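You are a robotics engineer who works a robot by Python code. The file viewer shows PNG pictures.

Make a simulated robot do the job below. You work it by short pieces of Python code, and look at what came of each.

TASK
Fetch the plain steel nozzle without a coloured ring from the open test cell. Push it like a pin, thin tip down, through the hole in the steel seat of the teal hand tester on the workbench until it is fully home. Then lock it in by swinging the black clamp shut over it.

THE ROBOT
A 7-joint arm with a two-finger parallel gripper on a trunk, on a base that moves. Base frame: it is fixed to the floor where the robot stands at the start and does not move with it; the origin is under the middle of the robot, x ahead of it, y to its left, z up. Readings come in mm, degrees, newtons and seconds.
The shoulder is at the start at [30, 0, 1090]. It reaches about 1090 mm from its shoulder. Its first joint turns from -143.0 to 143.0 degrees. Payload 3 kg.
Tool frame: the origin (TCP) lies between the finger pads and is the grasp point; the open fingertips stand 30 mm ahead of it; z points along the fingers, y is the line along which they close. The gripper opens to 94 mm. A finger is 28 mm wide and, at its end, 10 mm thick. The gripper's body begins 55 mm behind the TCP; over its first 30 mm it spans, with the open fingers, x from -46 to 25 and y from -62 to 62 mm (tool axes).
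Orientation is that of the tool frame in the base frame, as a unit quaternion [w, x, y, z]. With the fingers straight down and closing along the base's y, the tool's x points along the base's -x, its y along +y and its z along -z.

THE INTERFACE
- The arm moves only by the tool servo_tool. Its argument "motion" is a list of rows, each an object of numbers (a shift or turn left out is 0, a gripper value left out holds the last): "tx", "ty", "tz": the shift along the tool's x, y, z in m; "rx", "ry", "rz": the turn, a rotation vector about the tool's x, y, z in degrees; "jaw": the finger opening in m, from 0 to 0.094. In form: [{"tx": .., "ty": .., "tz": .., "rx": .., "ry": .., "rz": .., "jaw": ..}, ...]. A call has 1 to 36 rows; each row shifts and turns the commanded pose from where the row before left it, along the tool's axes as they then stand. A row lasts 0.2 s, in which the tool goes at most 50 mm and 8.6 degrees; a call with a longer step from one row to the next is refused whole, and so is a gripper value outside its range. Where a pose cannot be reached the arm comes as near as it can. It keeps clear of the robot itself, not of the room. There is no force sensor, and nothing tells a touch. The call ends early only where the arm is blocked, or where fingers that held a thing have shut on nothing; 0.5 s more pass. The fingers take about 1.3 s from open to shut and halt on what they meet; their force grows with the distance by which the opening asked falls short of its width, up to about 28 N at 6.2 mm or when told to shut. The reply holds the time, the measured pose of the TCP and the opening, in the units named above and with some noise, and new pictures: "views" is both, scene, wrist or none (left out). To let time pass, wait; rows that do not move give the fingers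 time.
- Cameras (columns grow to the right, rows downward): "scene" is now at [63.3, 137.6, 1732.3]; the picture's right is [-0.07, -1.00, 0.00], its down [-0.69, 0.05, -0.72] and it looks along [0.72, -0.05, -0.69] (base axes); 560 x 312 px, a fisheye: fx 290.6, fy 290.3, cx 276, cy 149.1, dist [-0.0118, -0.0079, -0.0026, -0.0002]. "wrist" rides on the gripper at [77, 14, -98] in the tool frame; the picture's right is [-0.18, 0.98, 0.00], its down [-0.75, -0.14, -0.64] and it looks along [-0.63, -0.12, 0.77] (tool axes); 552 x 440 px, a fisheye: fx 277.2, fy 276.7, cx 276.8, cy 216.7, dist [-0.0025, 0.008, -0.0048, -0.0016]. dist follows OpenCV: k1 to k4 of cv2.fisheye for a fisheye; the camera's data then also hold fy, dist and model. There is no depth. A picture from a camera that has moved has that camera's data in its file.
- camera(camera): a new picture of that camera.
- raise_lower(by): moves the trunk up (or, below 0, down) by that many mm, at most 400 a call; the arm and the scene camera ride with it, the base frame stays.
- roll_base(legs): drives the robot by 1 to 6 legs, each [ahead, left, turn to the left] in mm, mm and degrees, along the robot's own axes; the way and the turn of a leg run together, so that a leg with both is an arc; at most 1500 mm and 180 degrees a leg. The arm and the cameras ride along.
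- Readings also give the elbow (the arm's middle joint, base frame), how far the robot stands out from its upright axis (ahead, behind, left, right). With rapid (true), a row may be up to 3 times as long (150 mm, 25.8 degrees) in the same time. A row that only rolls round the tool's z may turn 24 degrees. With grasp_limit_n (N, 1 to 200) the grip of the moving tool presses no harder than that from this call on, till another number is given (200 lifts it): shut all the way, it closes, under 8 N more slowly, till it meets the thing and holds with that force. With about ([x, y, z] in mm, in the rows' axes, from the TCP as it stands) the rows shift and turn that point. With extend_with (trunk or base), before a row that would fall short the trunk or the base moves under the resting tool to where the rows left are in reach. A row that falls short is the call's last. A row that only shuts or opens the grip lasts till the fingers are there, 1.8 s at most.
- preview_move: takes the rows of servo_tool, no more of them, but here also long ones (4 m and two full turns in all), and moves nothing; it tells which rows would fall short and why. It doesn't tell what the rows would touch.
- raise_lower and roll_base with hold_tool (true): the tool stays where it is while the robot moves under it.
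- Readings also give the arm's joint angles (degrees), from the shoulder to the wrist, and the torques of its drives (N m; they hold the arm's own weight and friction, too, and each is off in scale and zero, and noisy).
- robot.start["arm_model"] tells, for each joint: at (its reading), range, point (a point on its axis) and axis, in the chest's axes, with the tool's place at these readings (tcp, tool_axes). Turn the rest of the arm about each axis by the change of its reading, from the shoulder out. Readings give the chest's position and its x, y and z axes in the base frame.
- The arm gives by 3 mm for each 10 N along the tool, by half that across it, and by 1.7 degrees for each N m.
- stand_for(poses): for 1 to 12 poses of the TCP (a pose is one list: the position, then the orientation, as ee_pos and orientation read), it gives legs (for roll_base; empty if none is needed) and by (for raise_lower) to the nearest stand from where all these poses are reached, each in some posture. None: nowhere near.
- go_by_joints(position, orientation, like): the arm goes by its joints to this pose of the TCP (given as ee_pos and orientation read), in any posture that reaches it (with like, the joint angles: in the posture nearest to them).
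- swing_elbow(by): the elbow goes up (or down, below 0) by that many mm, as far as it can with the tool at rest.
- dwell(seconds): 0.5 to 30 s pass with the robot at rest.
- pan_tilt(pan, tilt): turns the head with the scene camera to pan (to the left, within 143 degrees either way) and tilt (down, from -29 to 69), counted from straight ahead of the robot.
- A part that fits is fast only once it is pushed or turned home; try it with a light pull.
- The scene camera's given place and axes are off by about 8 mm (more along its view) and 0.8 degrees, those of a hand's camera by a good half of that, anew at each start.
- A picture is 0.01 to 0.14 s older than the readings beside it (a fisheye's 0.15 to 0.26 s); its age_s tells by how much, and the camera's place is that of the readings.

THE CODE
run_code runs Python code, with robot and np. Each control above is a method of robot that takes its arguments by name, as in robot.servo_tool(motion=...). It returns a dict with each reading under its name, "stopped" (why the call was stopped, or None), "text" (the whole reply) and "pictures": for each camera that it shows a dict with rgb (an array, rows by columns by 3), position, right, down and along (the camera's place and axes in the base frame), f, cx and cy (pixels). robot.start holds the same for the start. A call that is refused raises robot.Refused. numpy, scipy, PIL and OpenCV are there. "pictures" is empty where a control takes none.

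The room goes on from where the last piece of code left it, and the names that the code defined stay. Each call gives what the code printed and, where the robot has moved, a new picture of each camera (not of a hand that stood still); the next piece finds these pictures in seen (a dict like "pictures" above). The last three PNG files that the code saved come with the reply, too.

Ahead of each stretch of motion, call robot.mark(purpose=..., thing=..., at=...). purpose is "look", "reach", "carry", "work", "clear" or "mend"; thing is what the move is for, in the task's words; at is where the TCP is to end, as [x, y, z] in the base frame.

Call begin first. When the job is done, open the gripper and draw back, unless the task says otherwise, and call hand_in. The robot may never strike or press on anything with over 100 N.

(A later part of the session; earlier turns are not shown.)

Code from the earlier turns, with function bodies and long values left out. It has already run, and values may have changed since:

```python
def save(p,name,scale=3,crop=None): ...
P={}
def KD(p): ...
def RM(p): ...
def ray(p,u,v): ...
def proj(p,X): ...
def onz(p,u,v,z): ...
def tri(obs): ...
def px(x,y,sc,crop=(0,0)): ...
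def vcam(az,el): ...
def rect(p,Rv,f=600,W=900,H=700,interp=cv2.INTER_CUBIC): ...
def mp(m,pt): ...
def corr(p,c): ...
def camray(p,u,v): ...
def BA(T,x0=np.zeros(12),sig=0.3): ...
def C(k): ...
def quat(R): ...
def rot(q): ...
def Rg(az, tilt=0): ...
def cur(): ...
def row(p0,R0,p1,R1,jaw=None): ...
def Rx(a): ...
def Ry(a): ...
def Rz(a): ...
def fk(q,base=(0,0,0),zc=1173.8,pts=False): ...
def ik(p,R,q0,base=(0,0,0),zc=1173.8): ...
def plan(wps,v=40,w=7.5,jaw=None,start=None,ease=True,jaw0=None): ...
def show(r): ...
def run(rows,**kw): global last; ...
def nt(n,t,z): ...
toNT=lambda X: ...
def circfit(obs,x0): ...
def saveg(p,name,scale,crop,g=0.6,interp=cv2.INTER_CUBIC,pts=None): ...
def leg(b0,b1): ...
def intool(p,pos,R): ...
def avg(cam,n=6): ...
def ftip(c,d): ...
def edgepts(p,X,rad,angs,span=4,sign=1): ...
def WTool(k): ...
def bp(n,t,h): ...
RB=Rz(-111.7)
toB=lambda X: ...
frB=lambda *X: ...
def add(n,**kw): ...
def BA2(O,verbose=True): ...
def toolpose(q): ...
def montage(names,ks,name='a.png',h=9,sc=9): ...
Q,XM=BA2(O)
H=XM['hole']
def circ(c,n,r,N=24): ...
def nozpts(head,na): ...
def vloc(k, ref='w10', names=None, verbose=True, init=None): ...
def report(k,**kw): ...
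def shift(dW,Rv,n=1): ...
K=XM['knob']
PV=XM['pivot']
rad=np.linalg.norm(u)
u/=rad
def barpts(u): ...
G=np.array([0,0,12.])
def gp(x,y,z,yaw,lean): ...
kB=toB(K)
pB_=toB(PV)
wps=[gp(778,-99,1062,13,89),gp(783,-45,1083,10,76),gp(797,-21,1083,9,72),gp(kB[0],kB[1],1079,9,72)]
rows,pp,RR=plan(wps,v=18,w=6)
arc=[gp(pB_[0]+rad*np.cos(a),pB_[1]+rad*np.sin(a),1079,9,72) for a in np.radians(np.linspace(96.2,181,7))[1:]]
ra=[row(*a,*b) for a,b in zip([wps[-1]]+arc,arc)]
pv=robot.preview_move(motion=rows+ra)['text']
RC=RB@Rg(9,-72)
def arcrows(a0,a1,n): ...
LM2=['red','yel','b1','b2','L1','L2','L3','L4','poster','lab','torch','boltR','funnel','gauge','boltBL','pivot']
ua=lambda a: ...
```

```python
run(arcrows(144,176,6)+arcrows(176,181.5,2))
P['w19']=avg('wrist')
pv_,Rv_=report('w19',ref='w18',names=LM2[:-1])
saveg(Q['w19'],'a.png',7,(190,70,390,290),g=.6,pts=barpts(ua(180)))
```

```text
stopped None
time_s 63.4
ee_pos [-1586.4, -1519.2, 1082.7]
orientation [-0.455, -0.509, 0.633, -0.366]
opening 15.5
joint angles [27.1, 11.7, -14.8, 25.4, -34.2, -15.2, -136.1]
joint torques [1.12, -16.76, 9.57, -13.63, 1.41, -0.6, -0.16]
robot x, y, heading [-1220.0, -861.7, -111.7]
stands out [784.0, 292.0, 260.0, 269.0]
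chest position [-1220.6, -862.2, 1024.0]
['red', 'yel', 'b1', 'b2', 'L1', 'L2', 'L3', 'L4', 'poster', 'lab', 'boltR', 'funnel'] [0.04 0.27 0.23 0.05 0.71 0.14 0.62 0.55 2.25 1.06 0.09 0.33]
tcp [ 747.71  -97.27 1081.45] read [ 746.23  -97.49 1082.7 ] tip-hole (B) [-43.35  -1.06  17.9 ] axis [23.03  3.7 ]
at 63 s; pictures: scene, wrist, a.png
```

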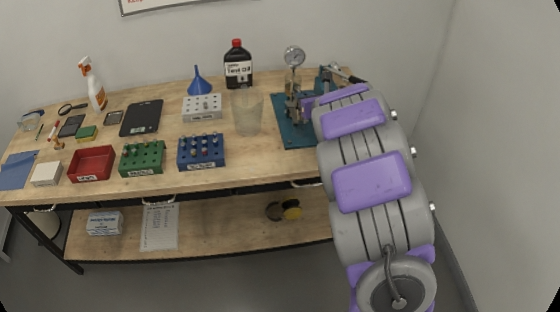

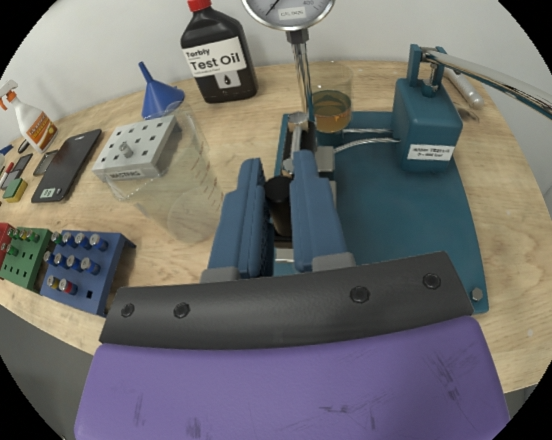

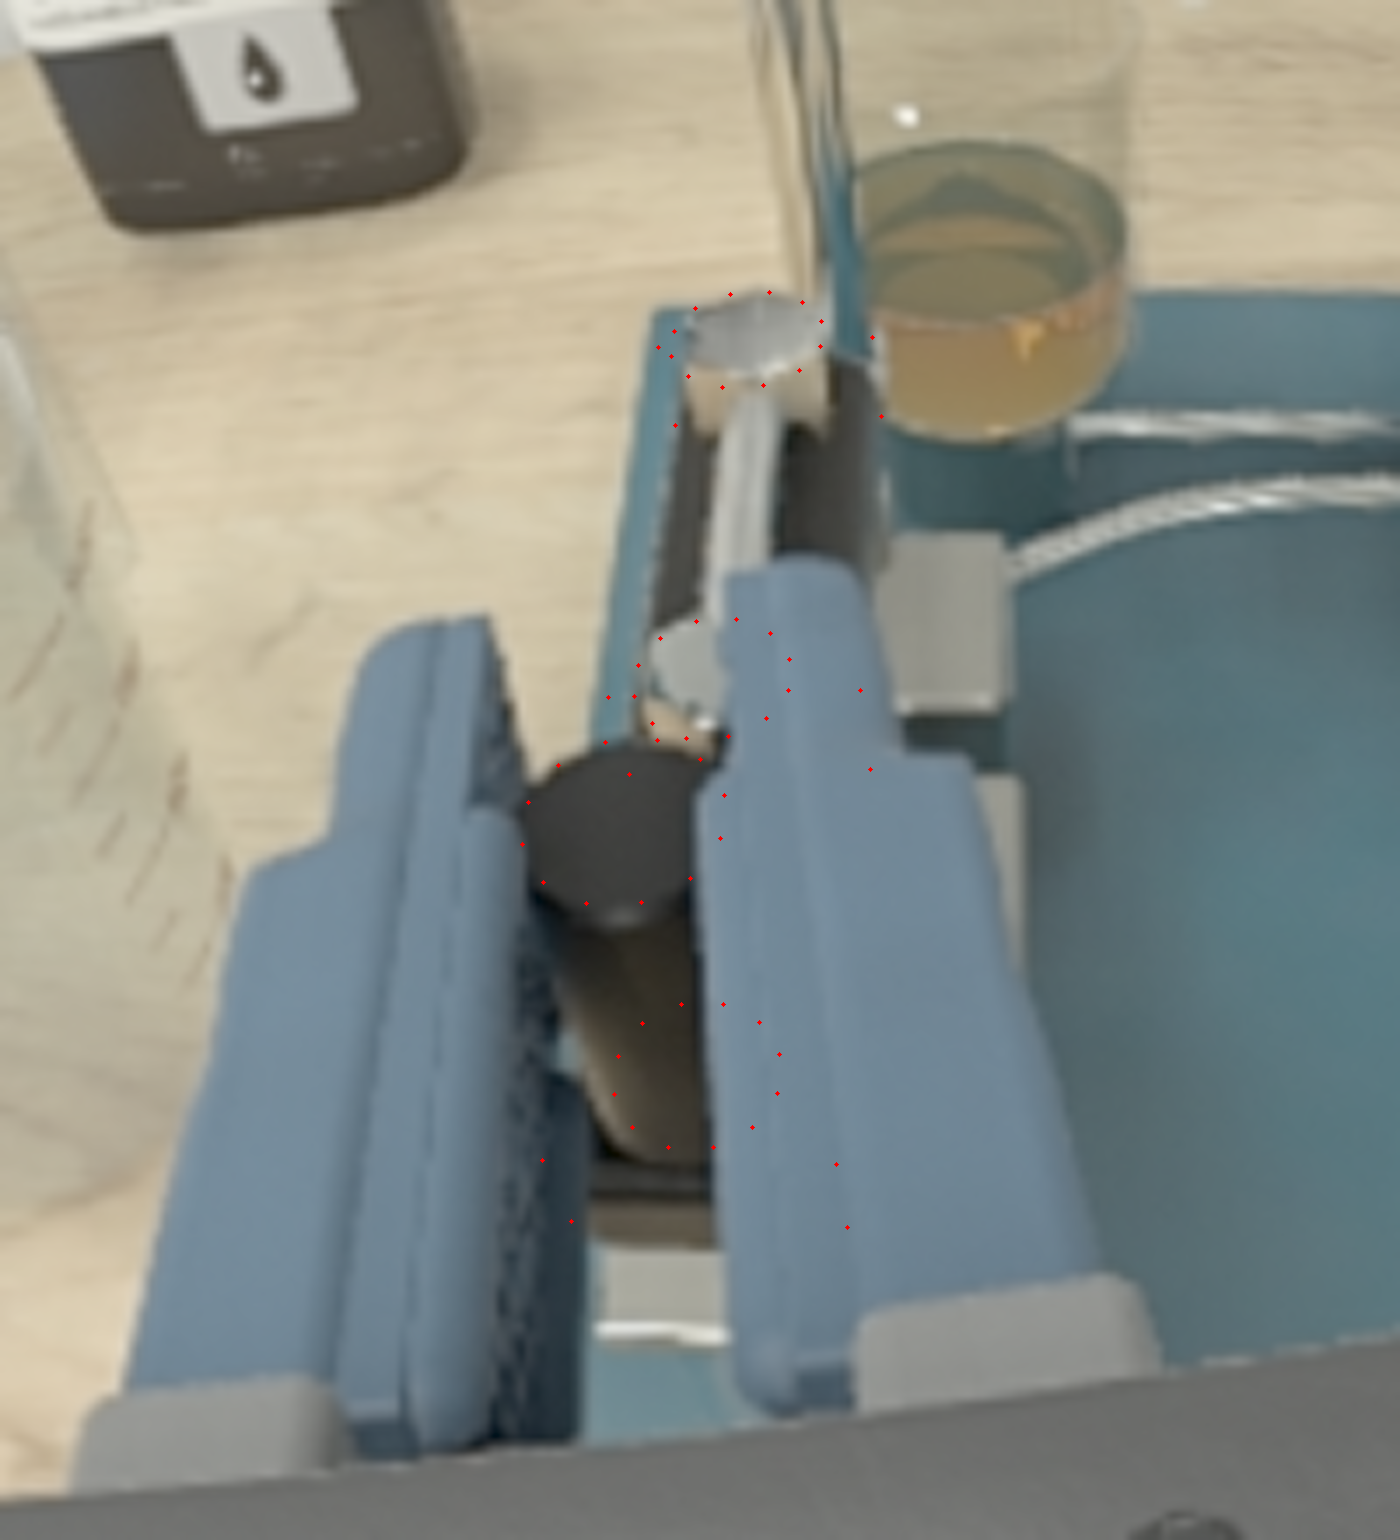

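```python
run(arcrows(181.5,183.5,2))
P['w20']=avg('wrist')
pv_,Rv_=report('w20',ref='w19',names=LM2[:-1])
saveg(Q['w20'],'a.png',7,(190,70,390,290),g=.6,pts=barpts(ua(180)))
```

```text
stopped None
time_s 63.9
ee_pos [-1586.4, -1519.3, 1082.7]
orientation [-0.456, -0.508, 0.632, -0.366]
opening 15.6
joint angles [27.3, 11.8, -14.7, 25.3, -34.5, -15.2, -135.9]
joint torques [3.79, -15.75, 12.24, -12.34, 1.9, 1.21, -0.23]
robot x, y, heading [-1219.9, -861.8, -111.7]
stands out [784.0, 292.0, 260.0, 269.0]
chest position [-1219.7, -862.2, 1024.2]
['red', 'yel', 'b1', 'b2', 'L1', 'L2', 'L3', 'L4', 'poster', 'lab', 'torch', 'boltR', 'funnel', 'boltBL'] [0.04 0.04 0.25 0.01 0.05 0.05 0.05 0.05 0.7  0.05 0.22 0.17 0.04 0.54]
tcp [ 747.79  -98.15 1081.55] read [ 746.32  -97.46 1082.7 ] tip-hole (B) [-43.3   -1.97  17.99] axis [23.07  3.69]
at 64 s; pictures: scene, wrist, a.png
```

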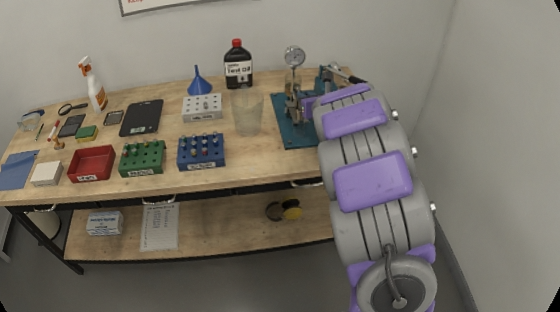

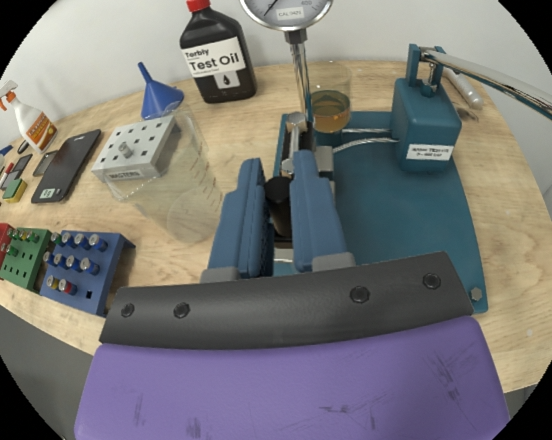

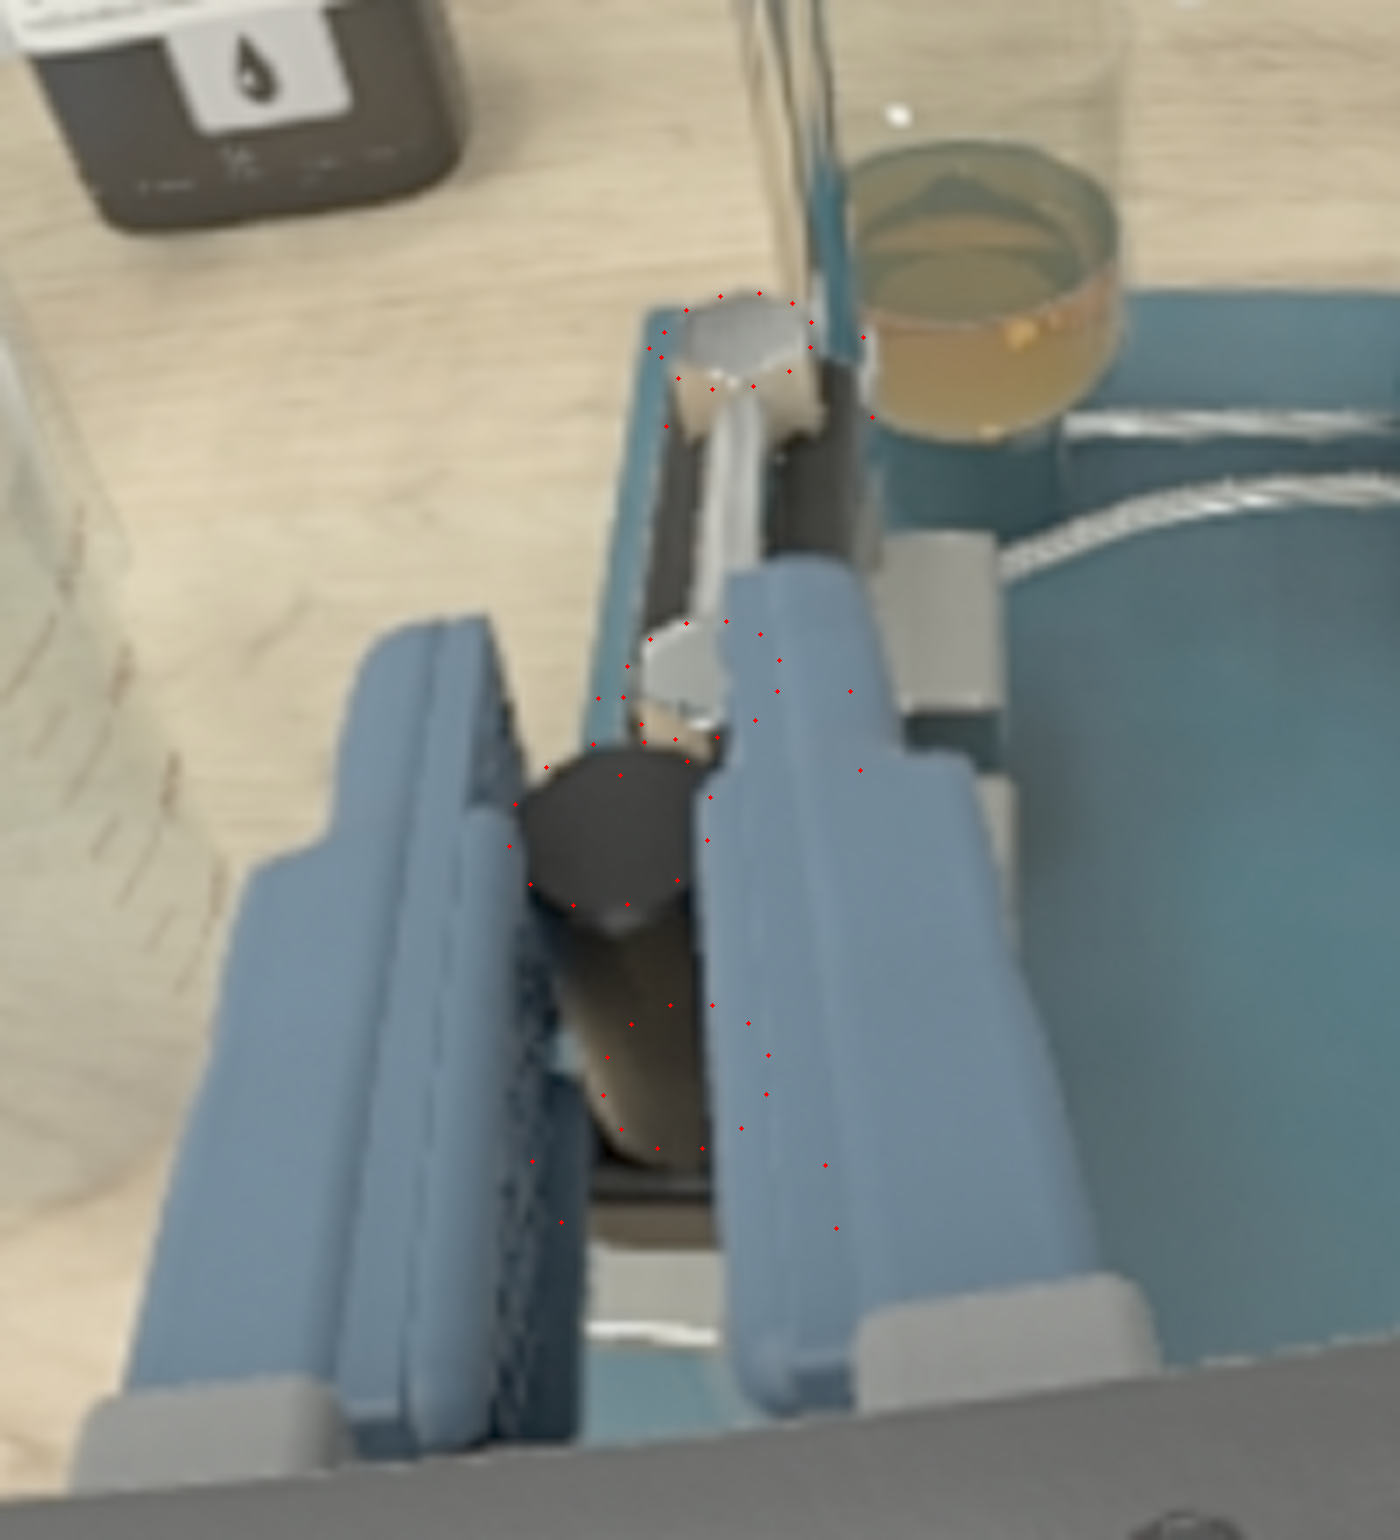

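```python
end=frB(630,-65,1095)
robot.mark(purpose="clear",thing="black clamp",at=end.tolist())
rows,pp,RR=plan([(frB(705,-101,1090),RC),(end,RC)],v=25,jaw=70)
rows=[dict(jaw=0.045)]+rows
pv=robot.preview_move(motion=rows)['text'];print(pv)
if 'every row' in pv:
    run(rows,grasp_limit_n=200)
    P['w21']=avg('wrist');P['s12']=avg('scene')
    pv_,Rv_=report('w21',ref='w18',names=LM2[:-1])
    uv=proj(Q['w21'],H+[0,0,30]).astype(int);cr=(uv[0]-55,uv[1]-65,uv[0]+55,uv[1]+65)
    saveg(Q['w21'],'a.png',10,cr,g=.65,pts=np.vstack([circ(H,[0,0,1],15.4),circ(PV*[1,1,0]+ua(180)*rad+[0,0,K[2]],[0,0,1],7,12)]))
    save(P['s12'],'b.png');saveg(P['s12'],'c.png',14,(260,60,330,140),g=.7)
```

```text
every row is in reach
stopped None
time_s 66.4
ee_pos [-1516.3, -1423.3, 1093.1]
orientation [-0.46, -0.504, 0.633, -0.366]
opening 69.9
joint angles [19.5, 6.2, -15.9, 33.7, -26.9, -20.5, -140.8]
joint torques [-0.62, -10.95, 4.53, -6.63, 0.91, -0.47, -0.13]
robot x, y, heading [-1220.0, -861.7, -111.7]
stands out [673.0, 292.0, 260.0, 269.0]
chest position [-1221.9, -862.6, 1024.4]
['red', 'yel', 'L1', 'L2', 'L3', 'L4', 'lab', 'boltR', 'funnel', 'boltBL'] [0.11 0.64 0.83 0.49 1.44 0.73 0.2  0.01 0.04 0.3 ]
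tcp [ 630.56  -70.25 1092.45] read [ 631.21  -67.82 1093.1 ] tip-hole (B) [-159.75   25.83   28.91] axis [22.37  3.47]
at 66 s; pictures: scene, wrist, a.png, b.png, c.png
```

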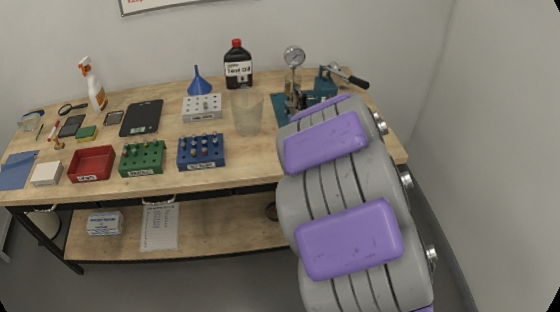

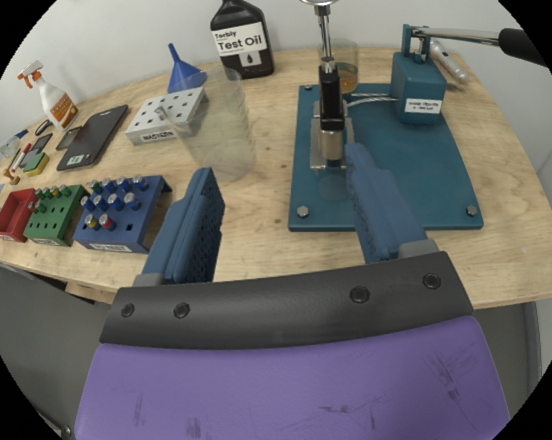

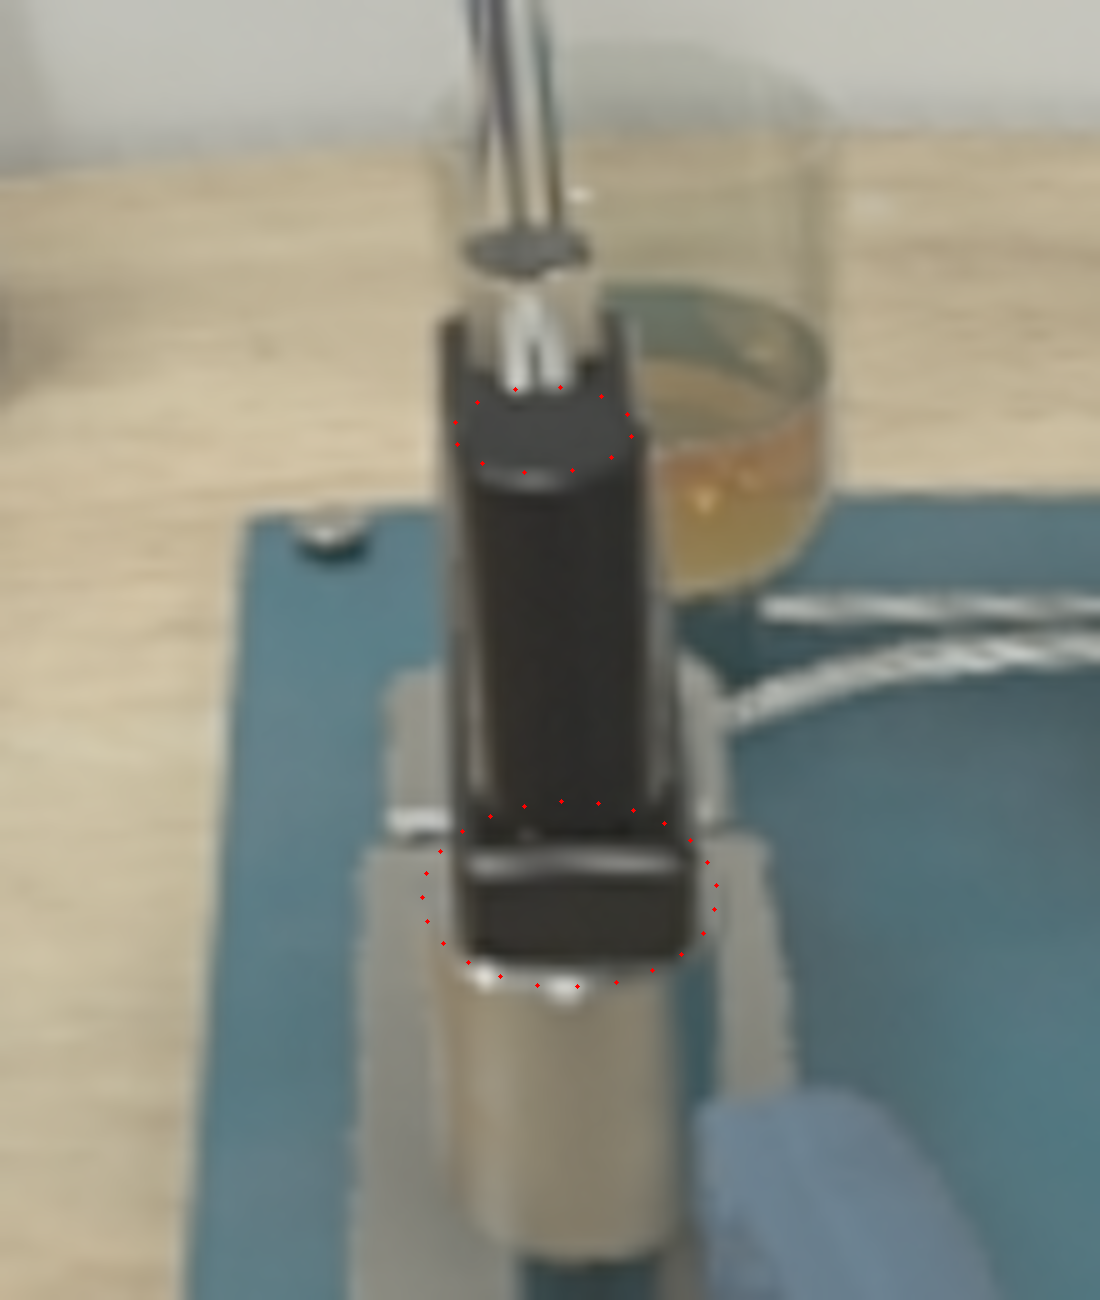

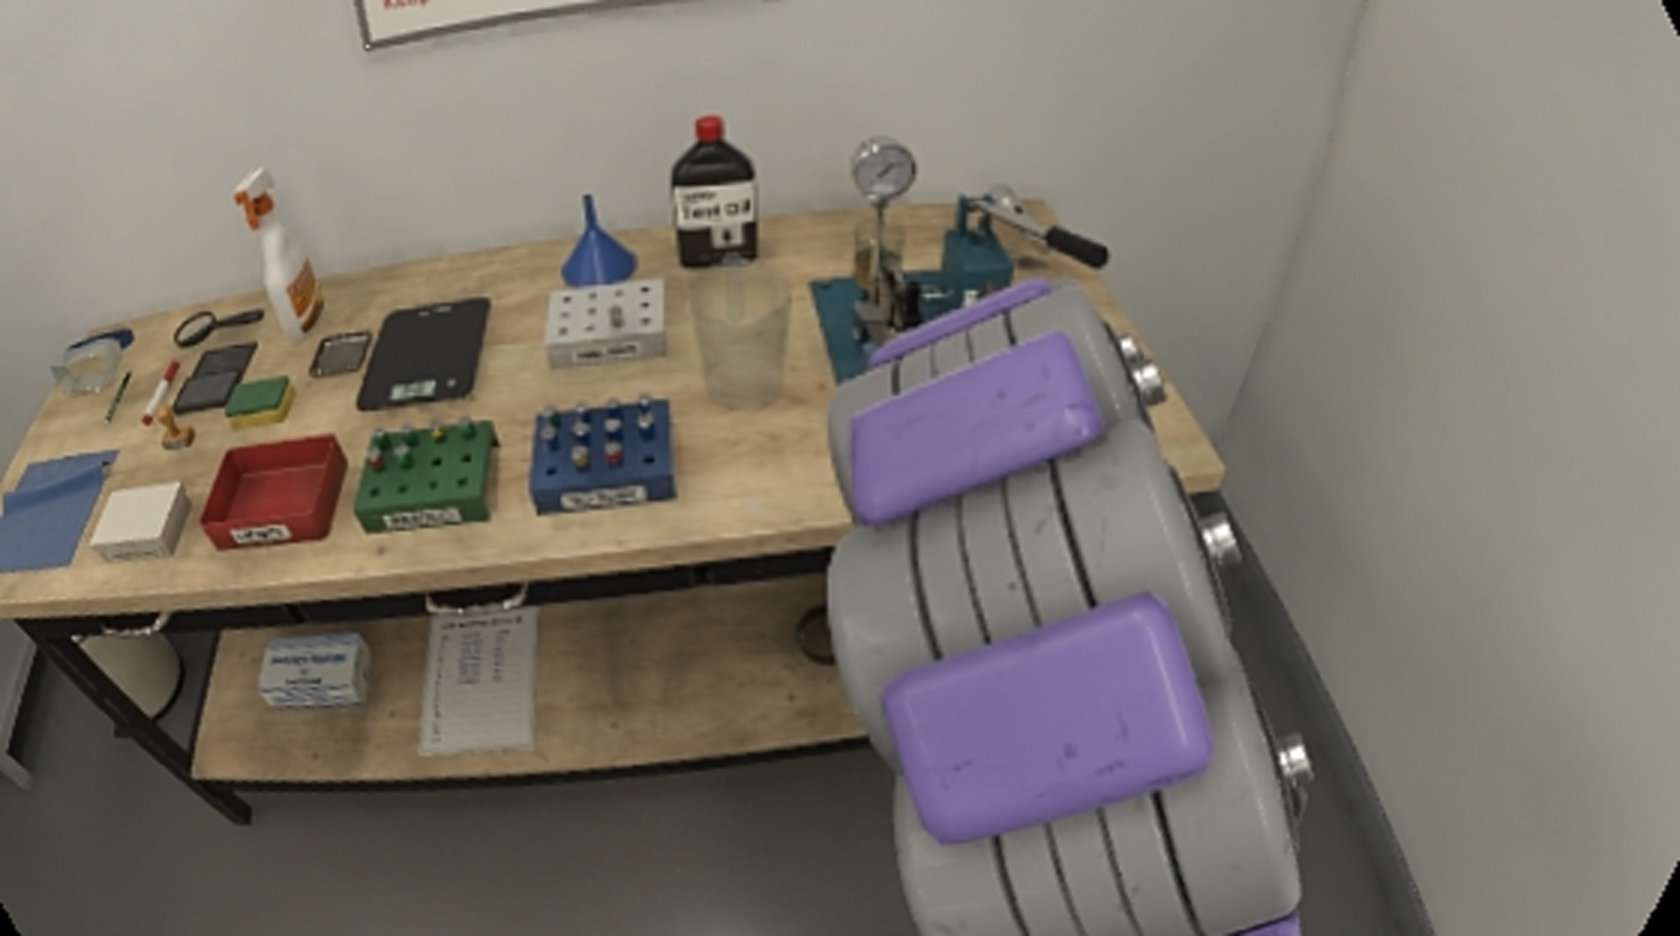

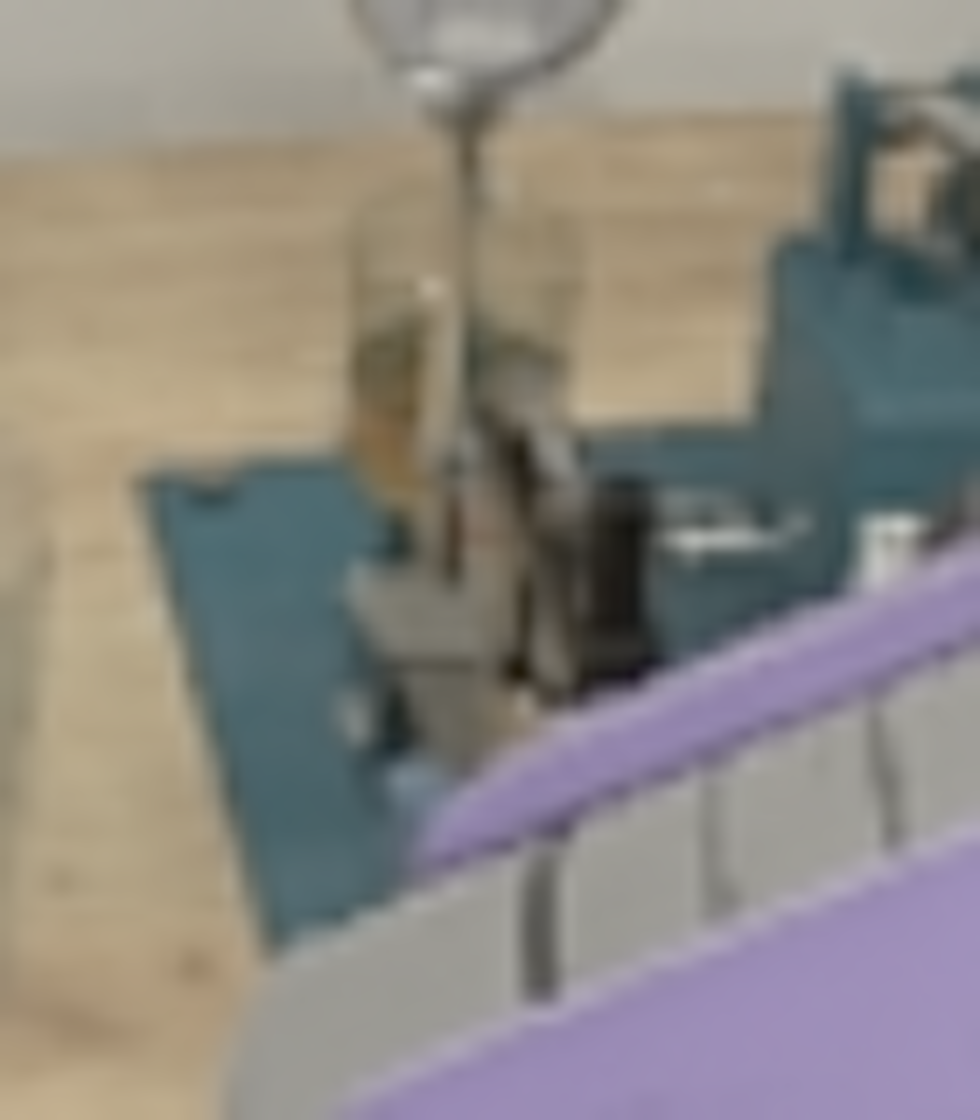

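Request:
hand_in()

```text
Handed in.
```

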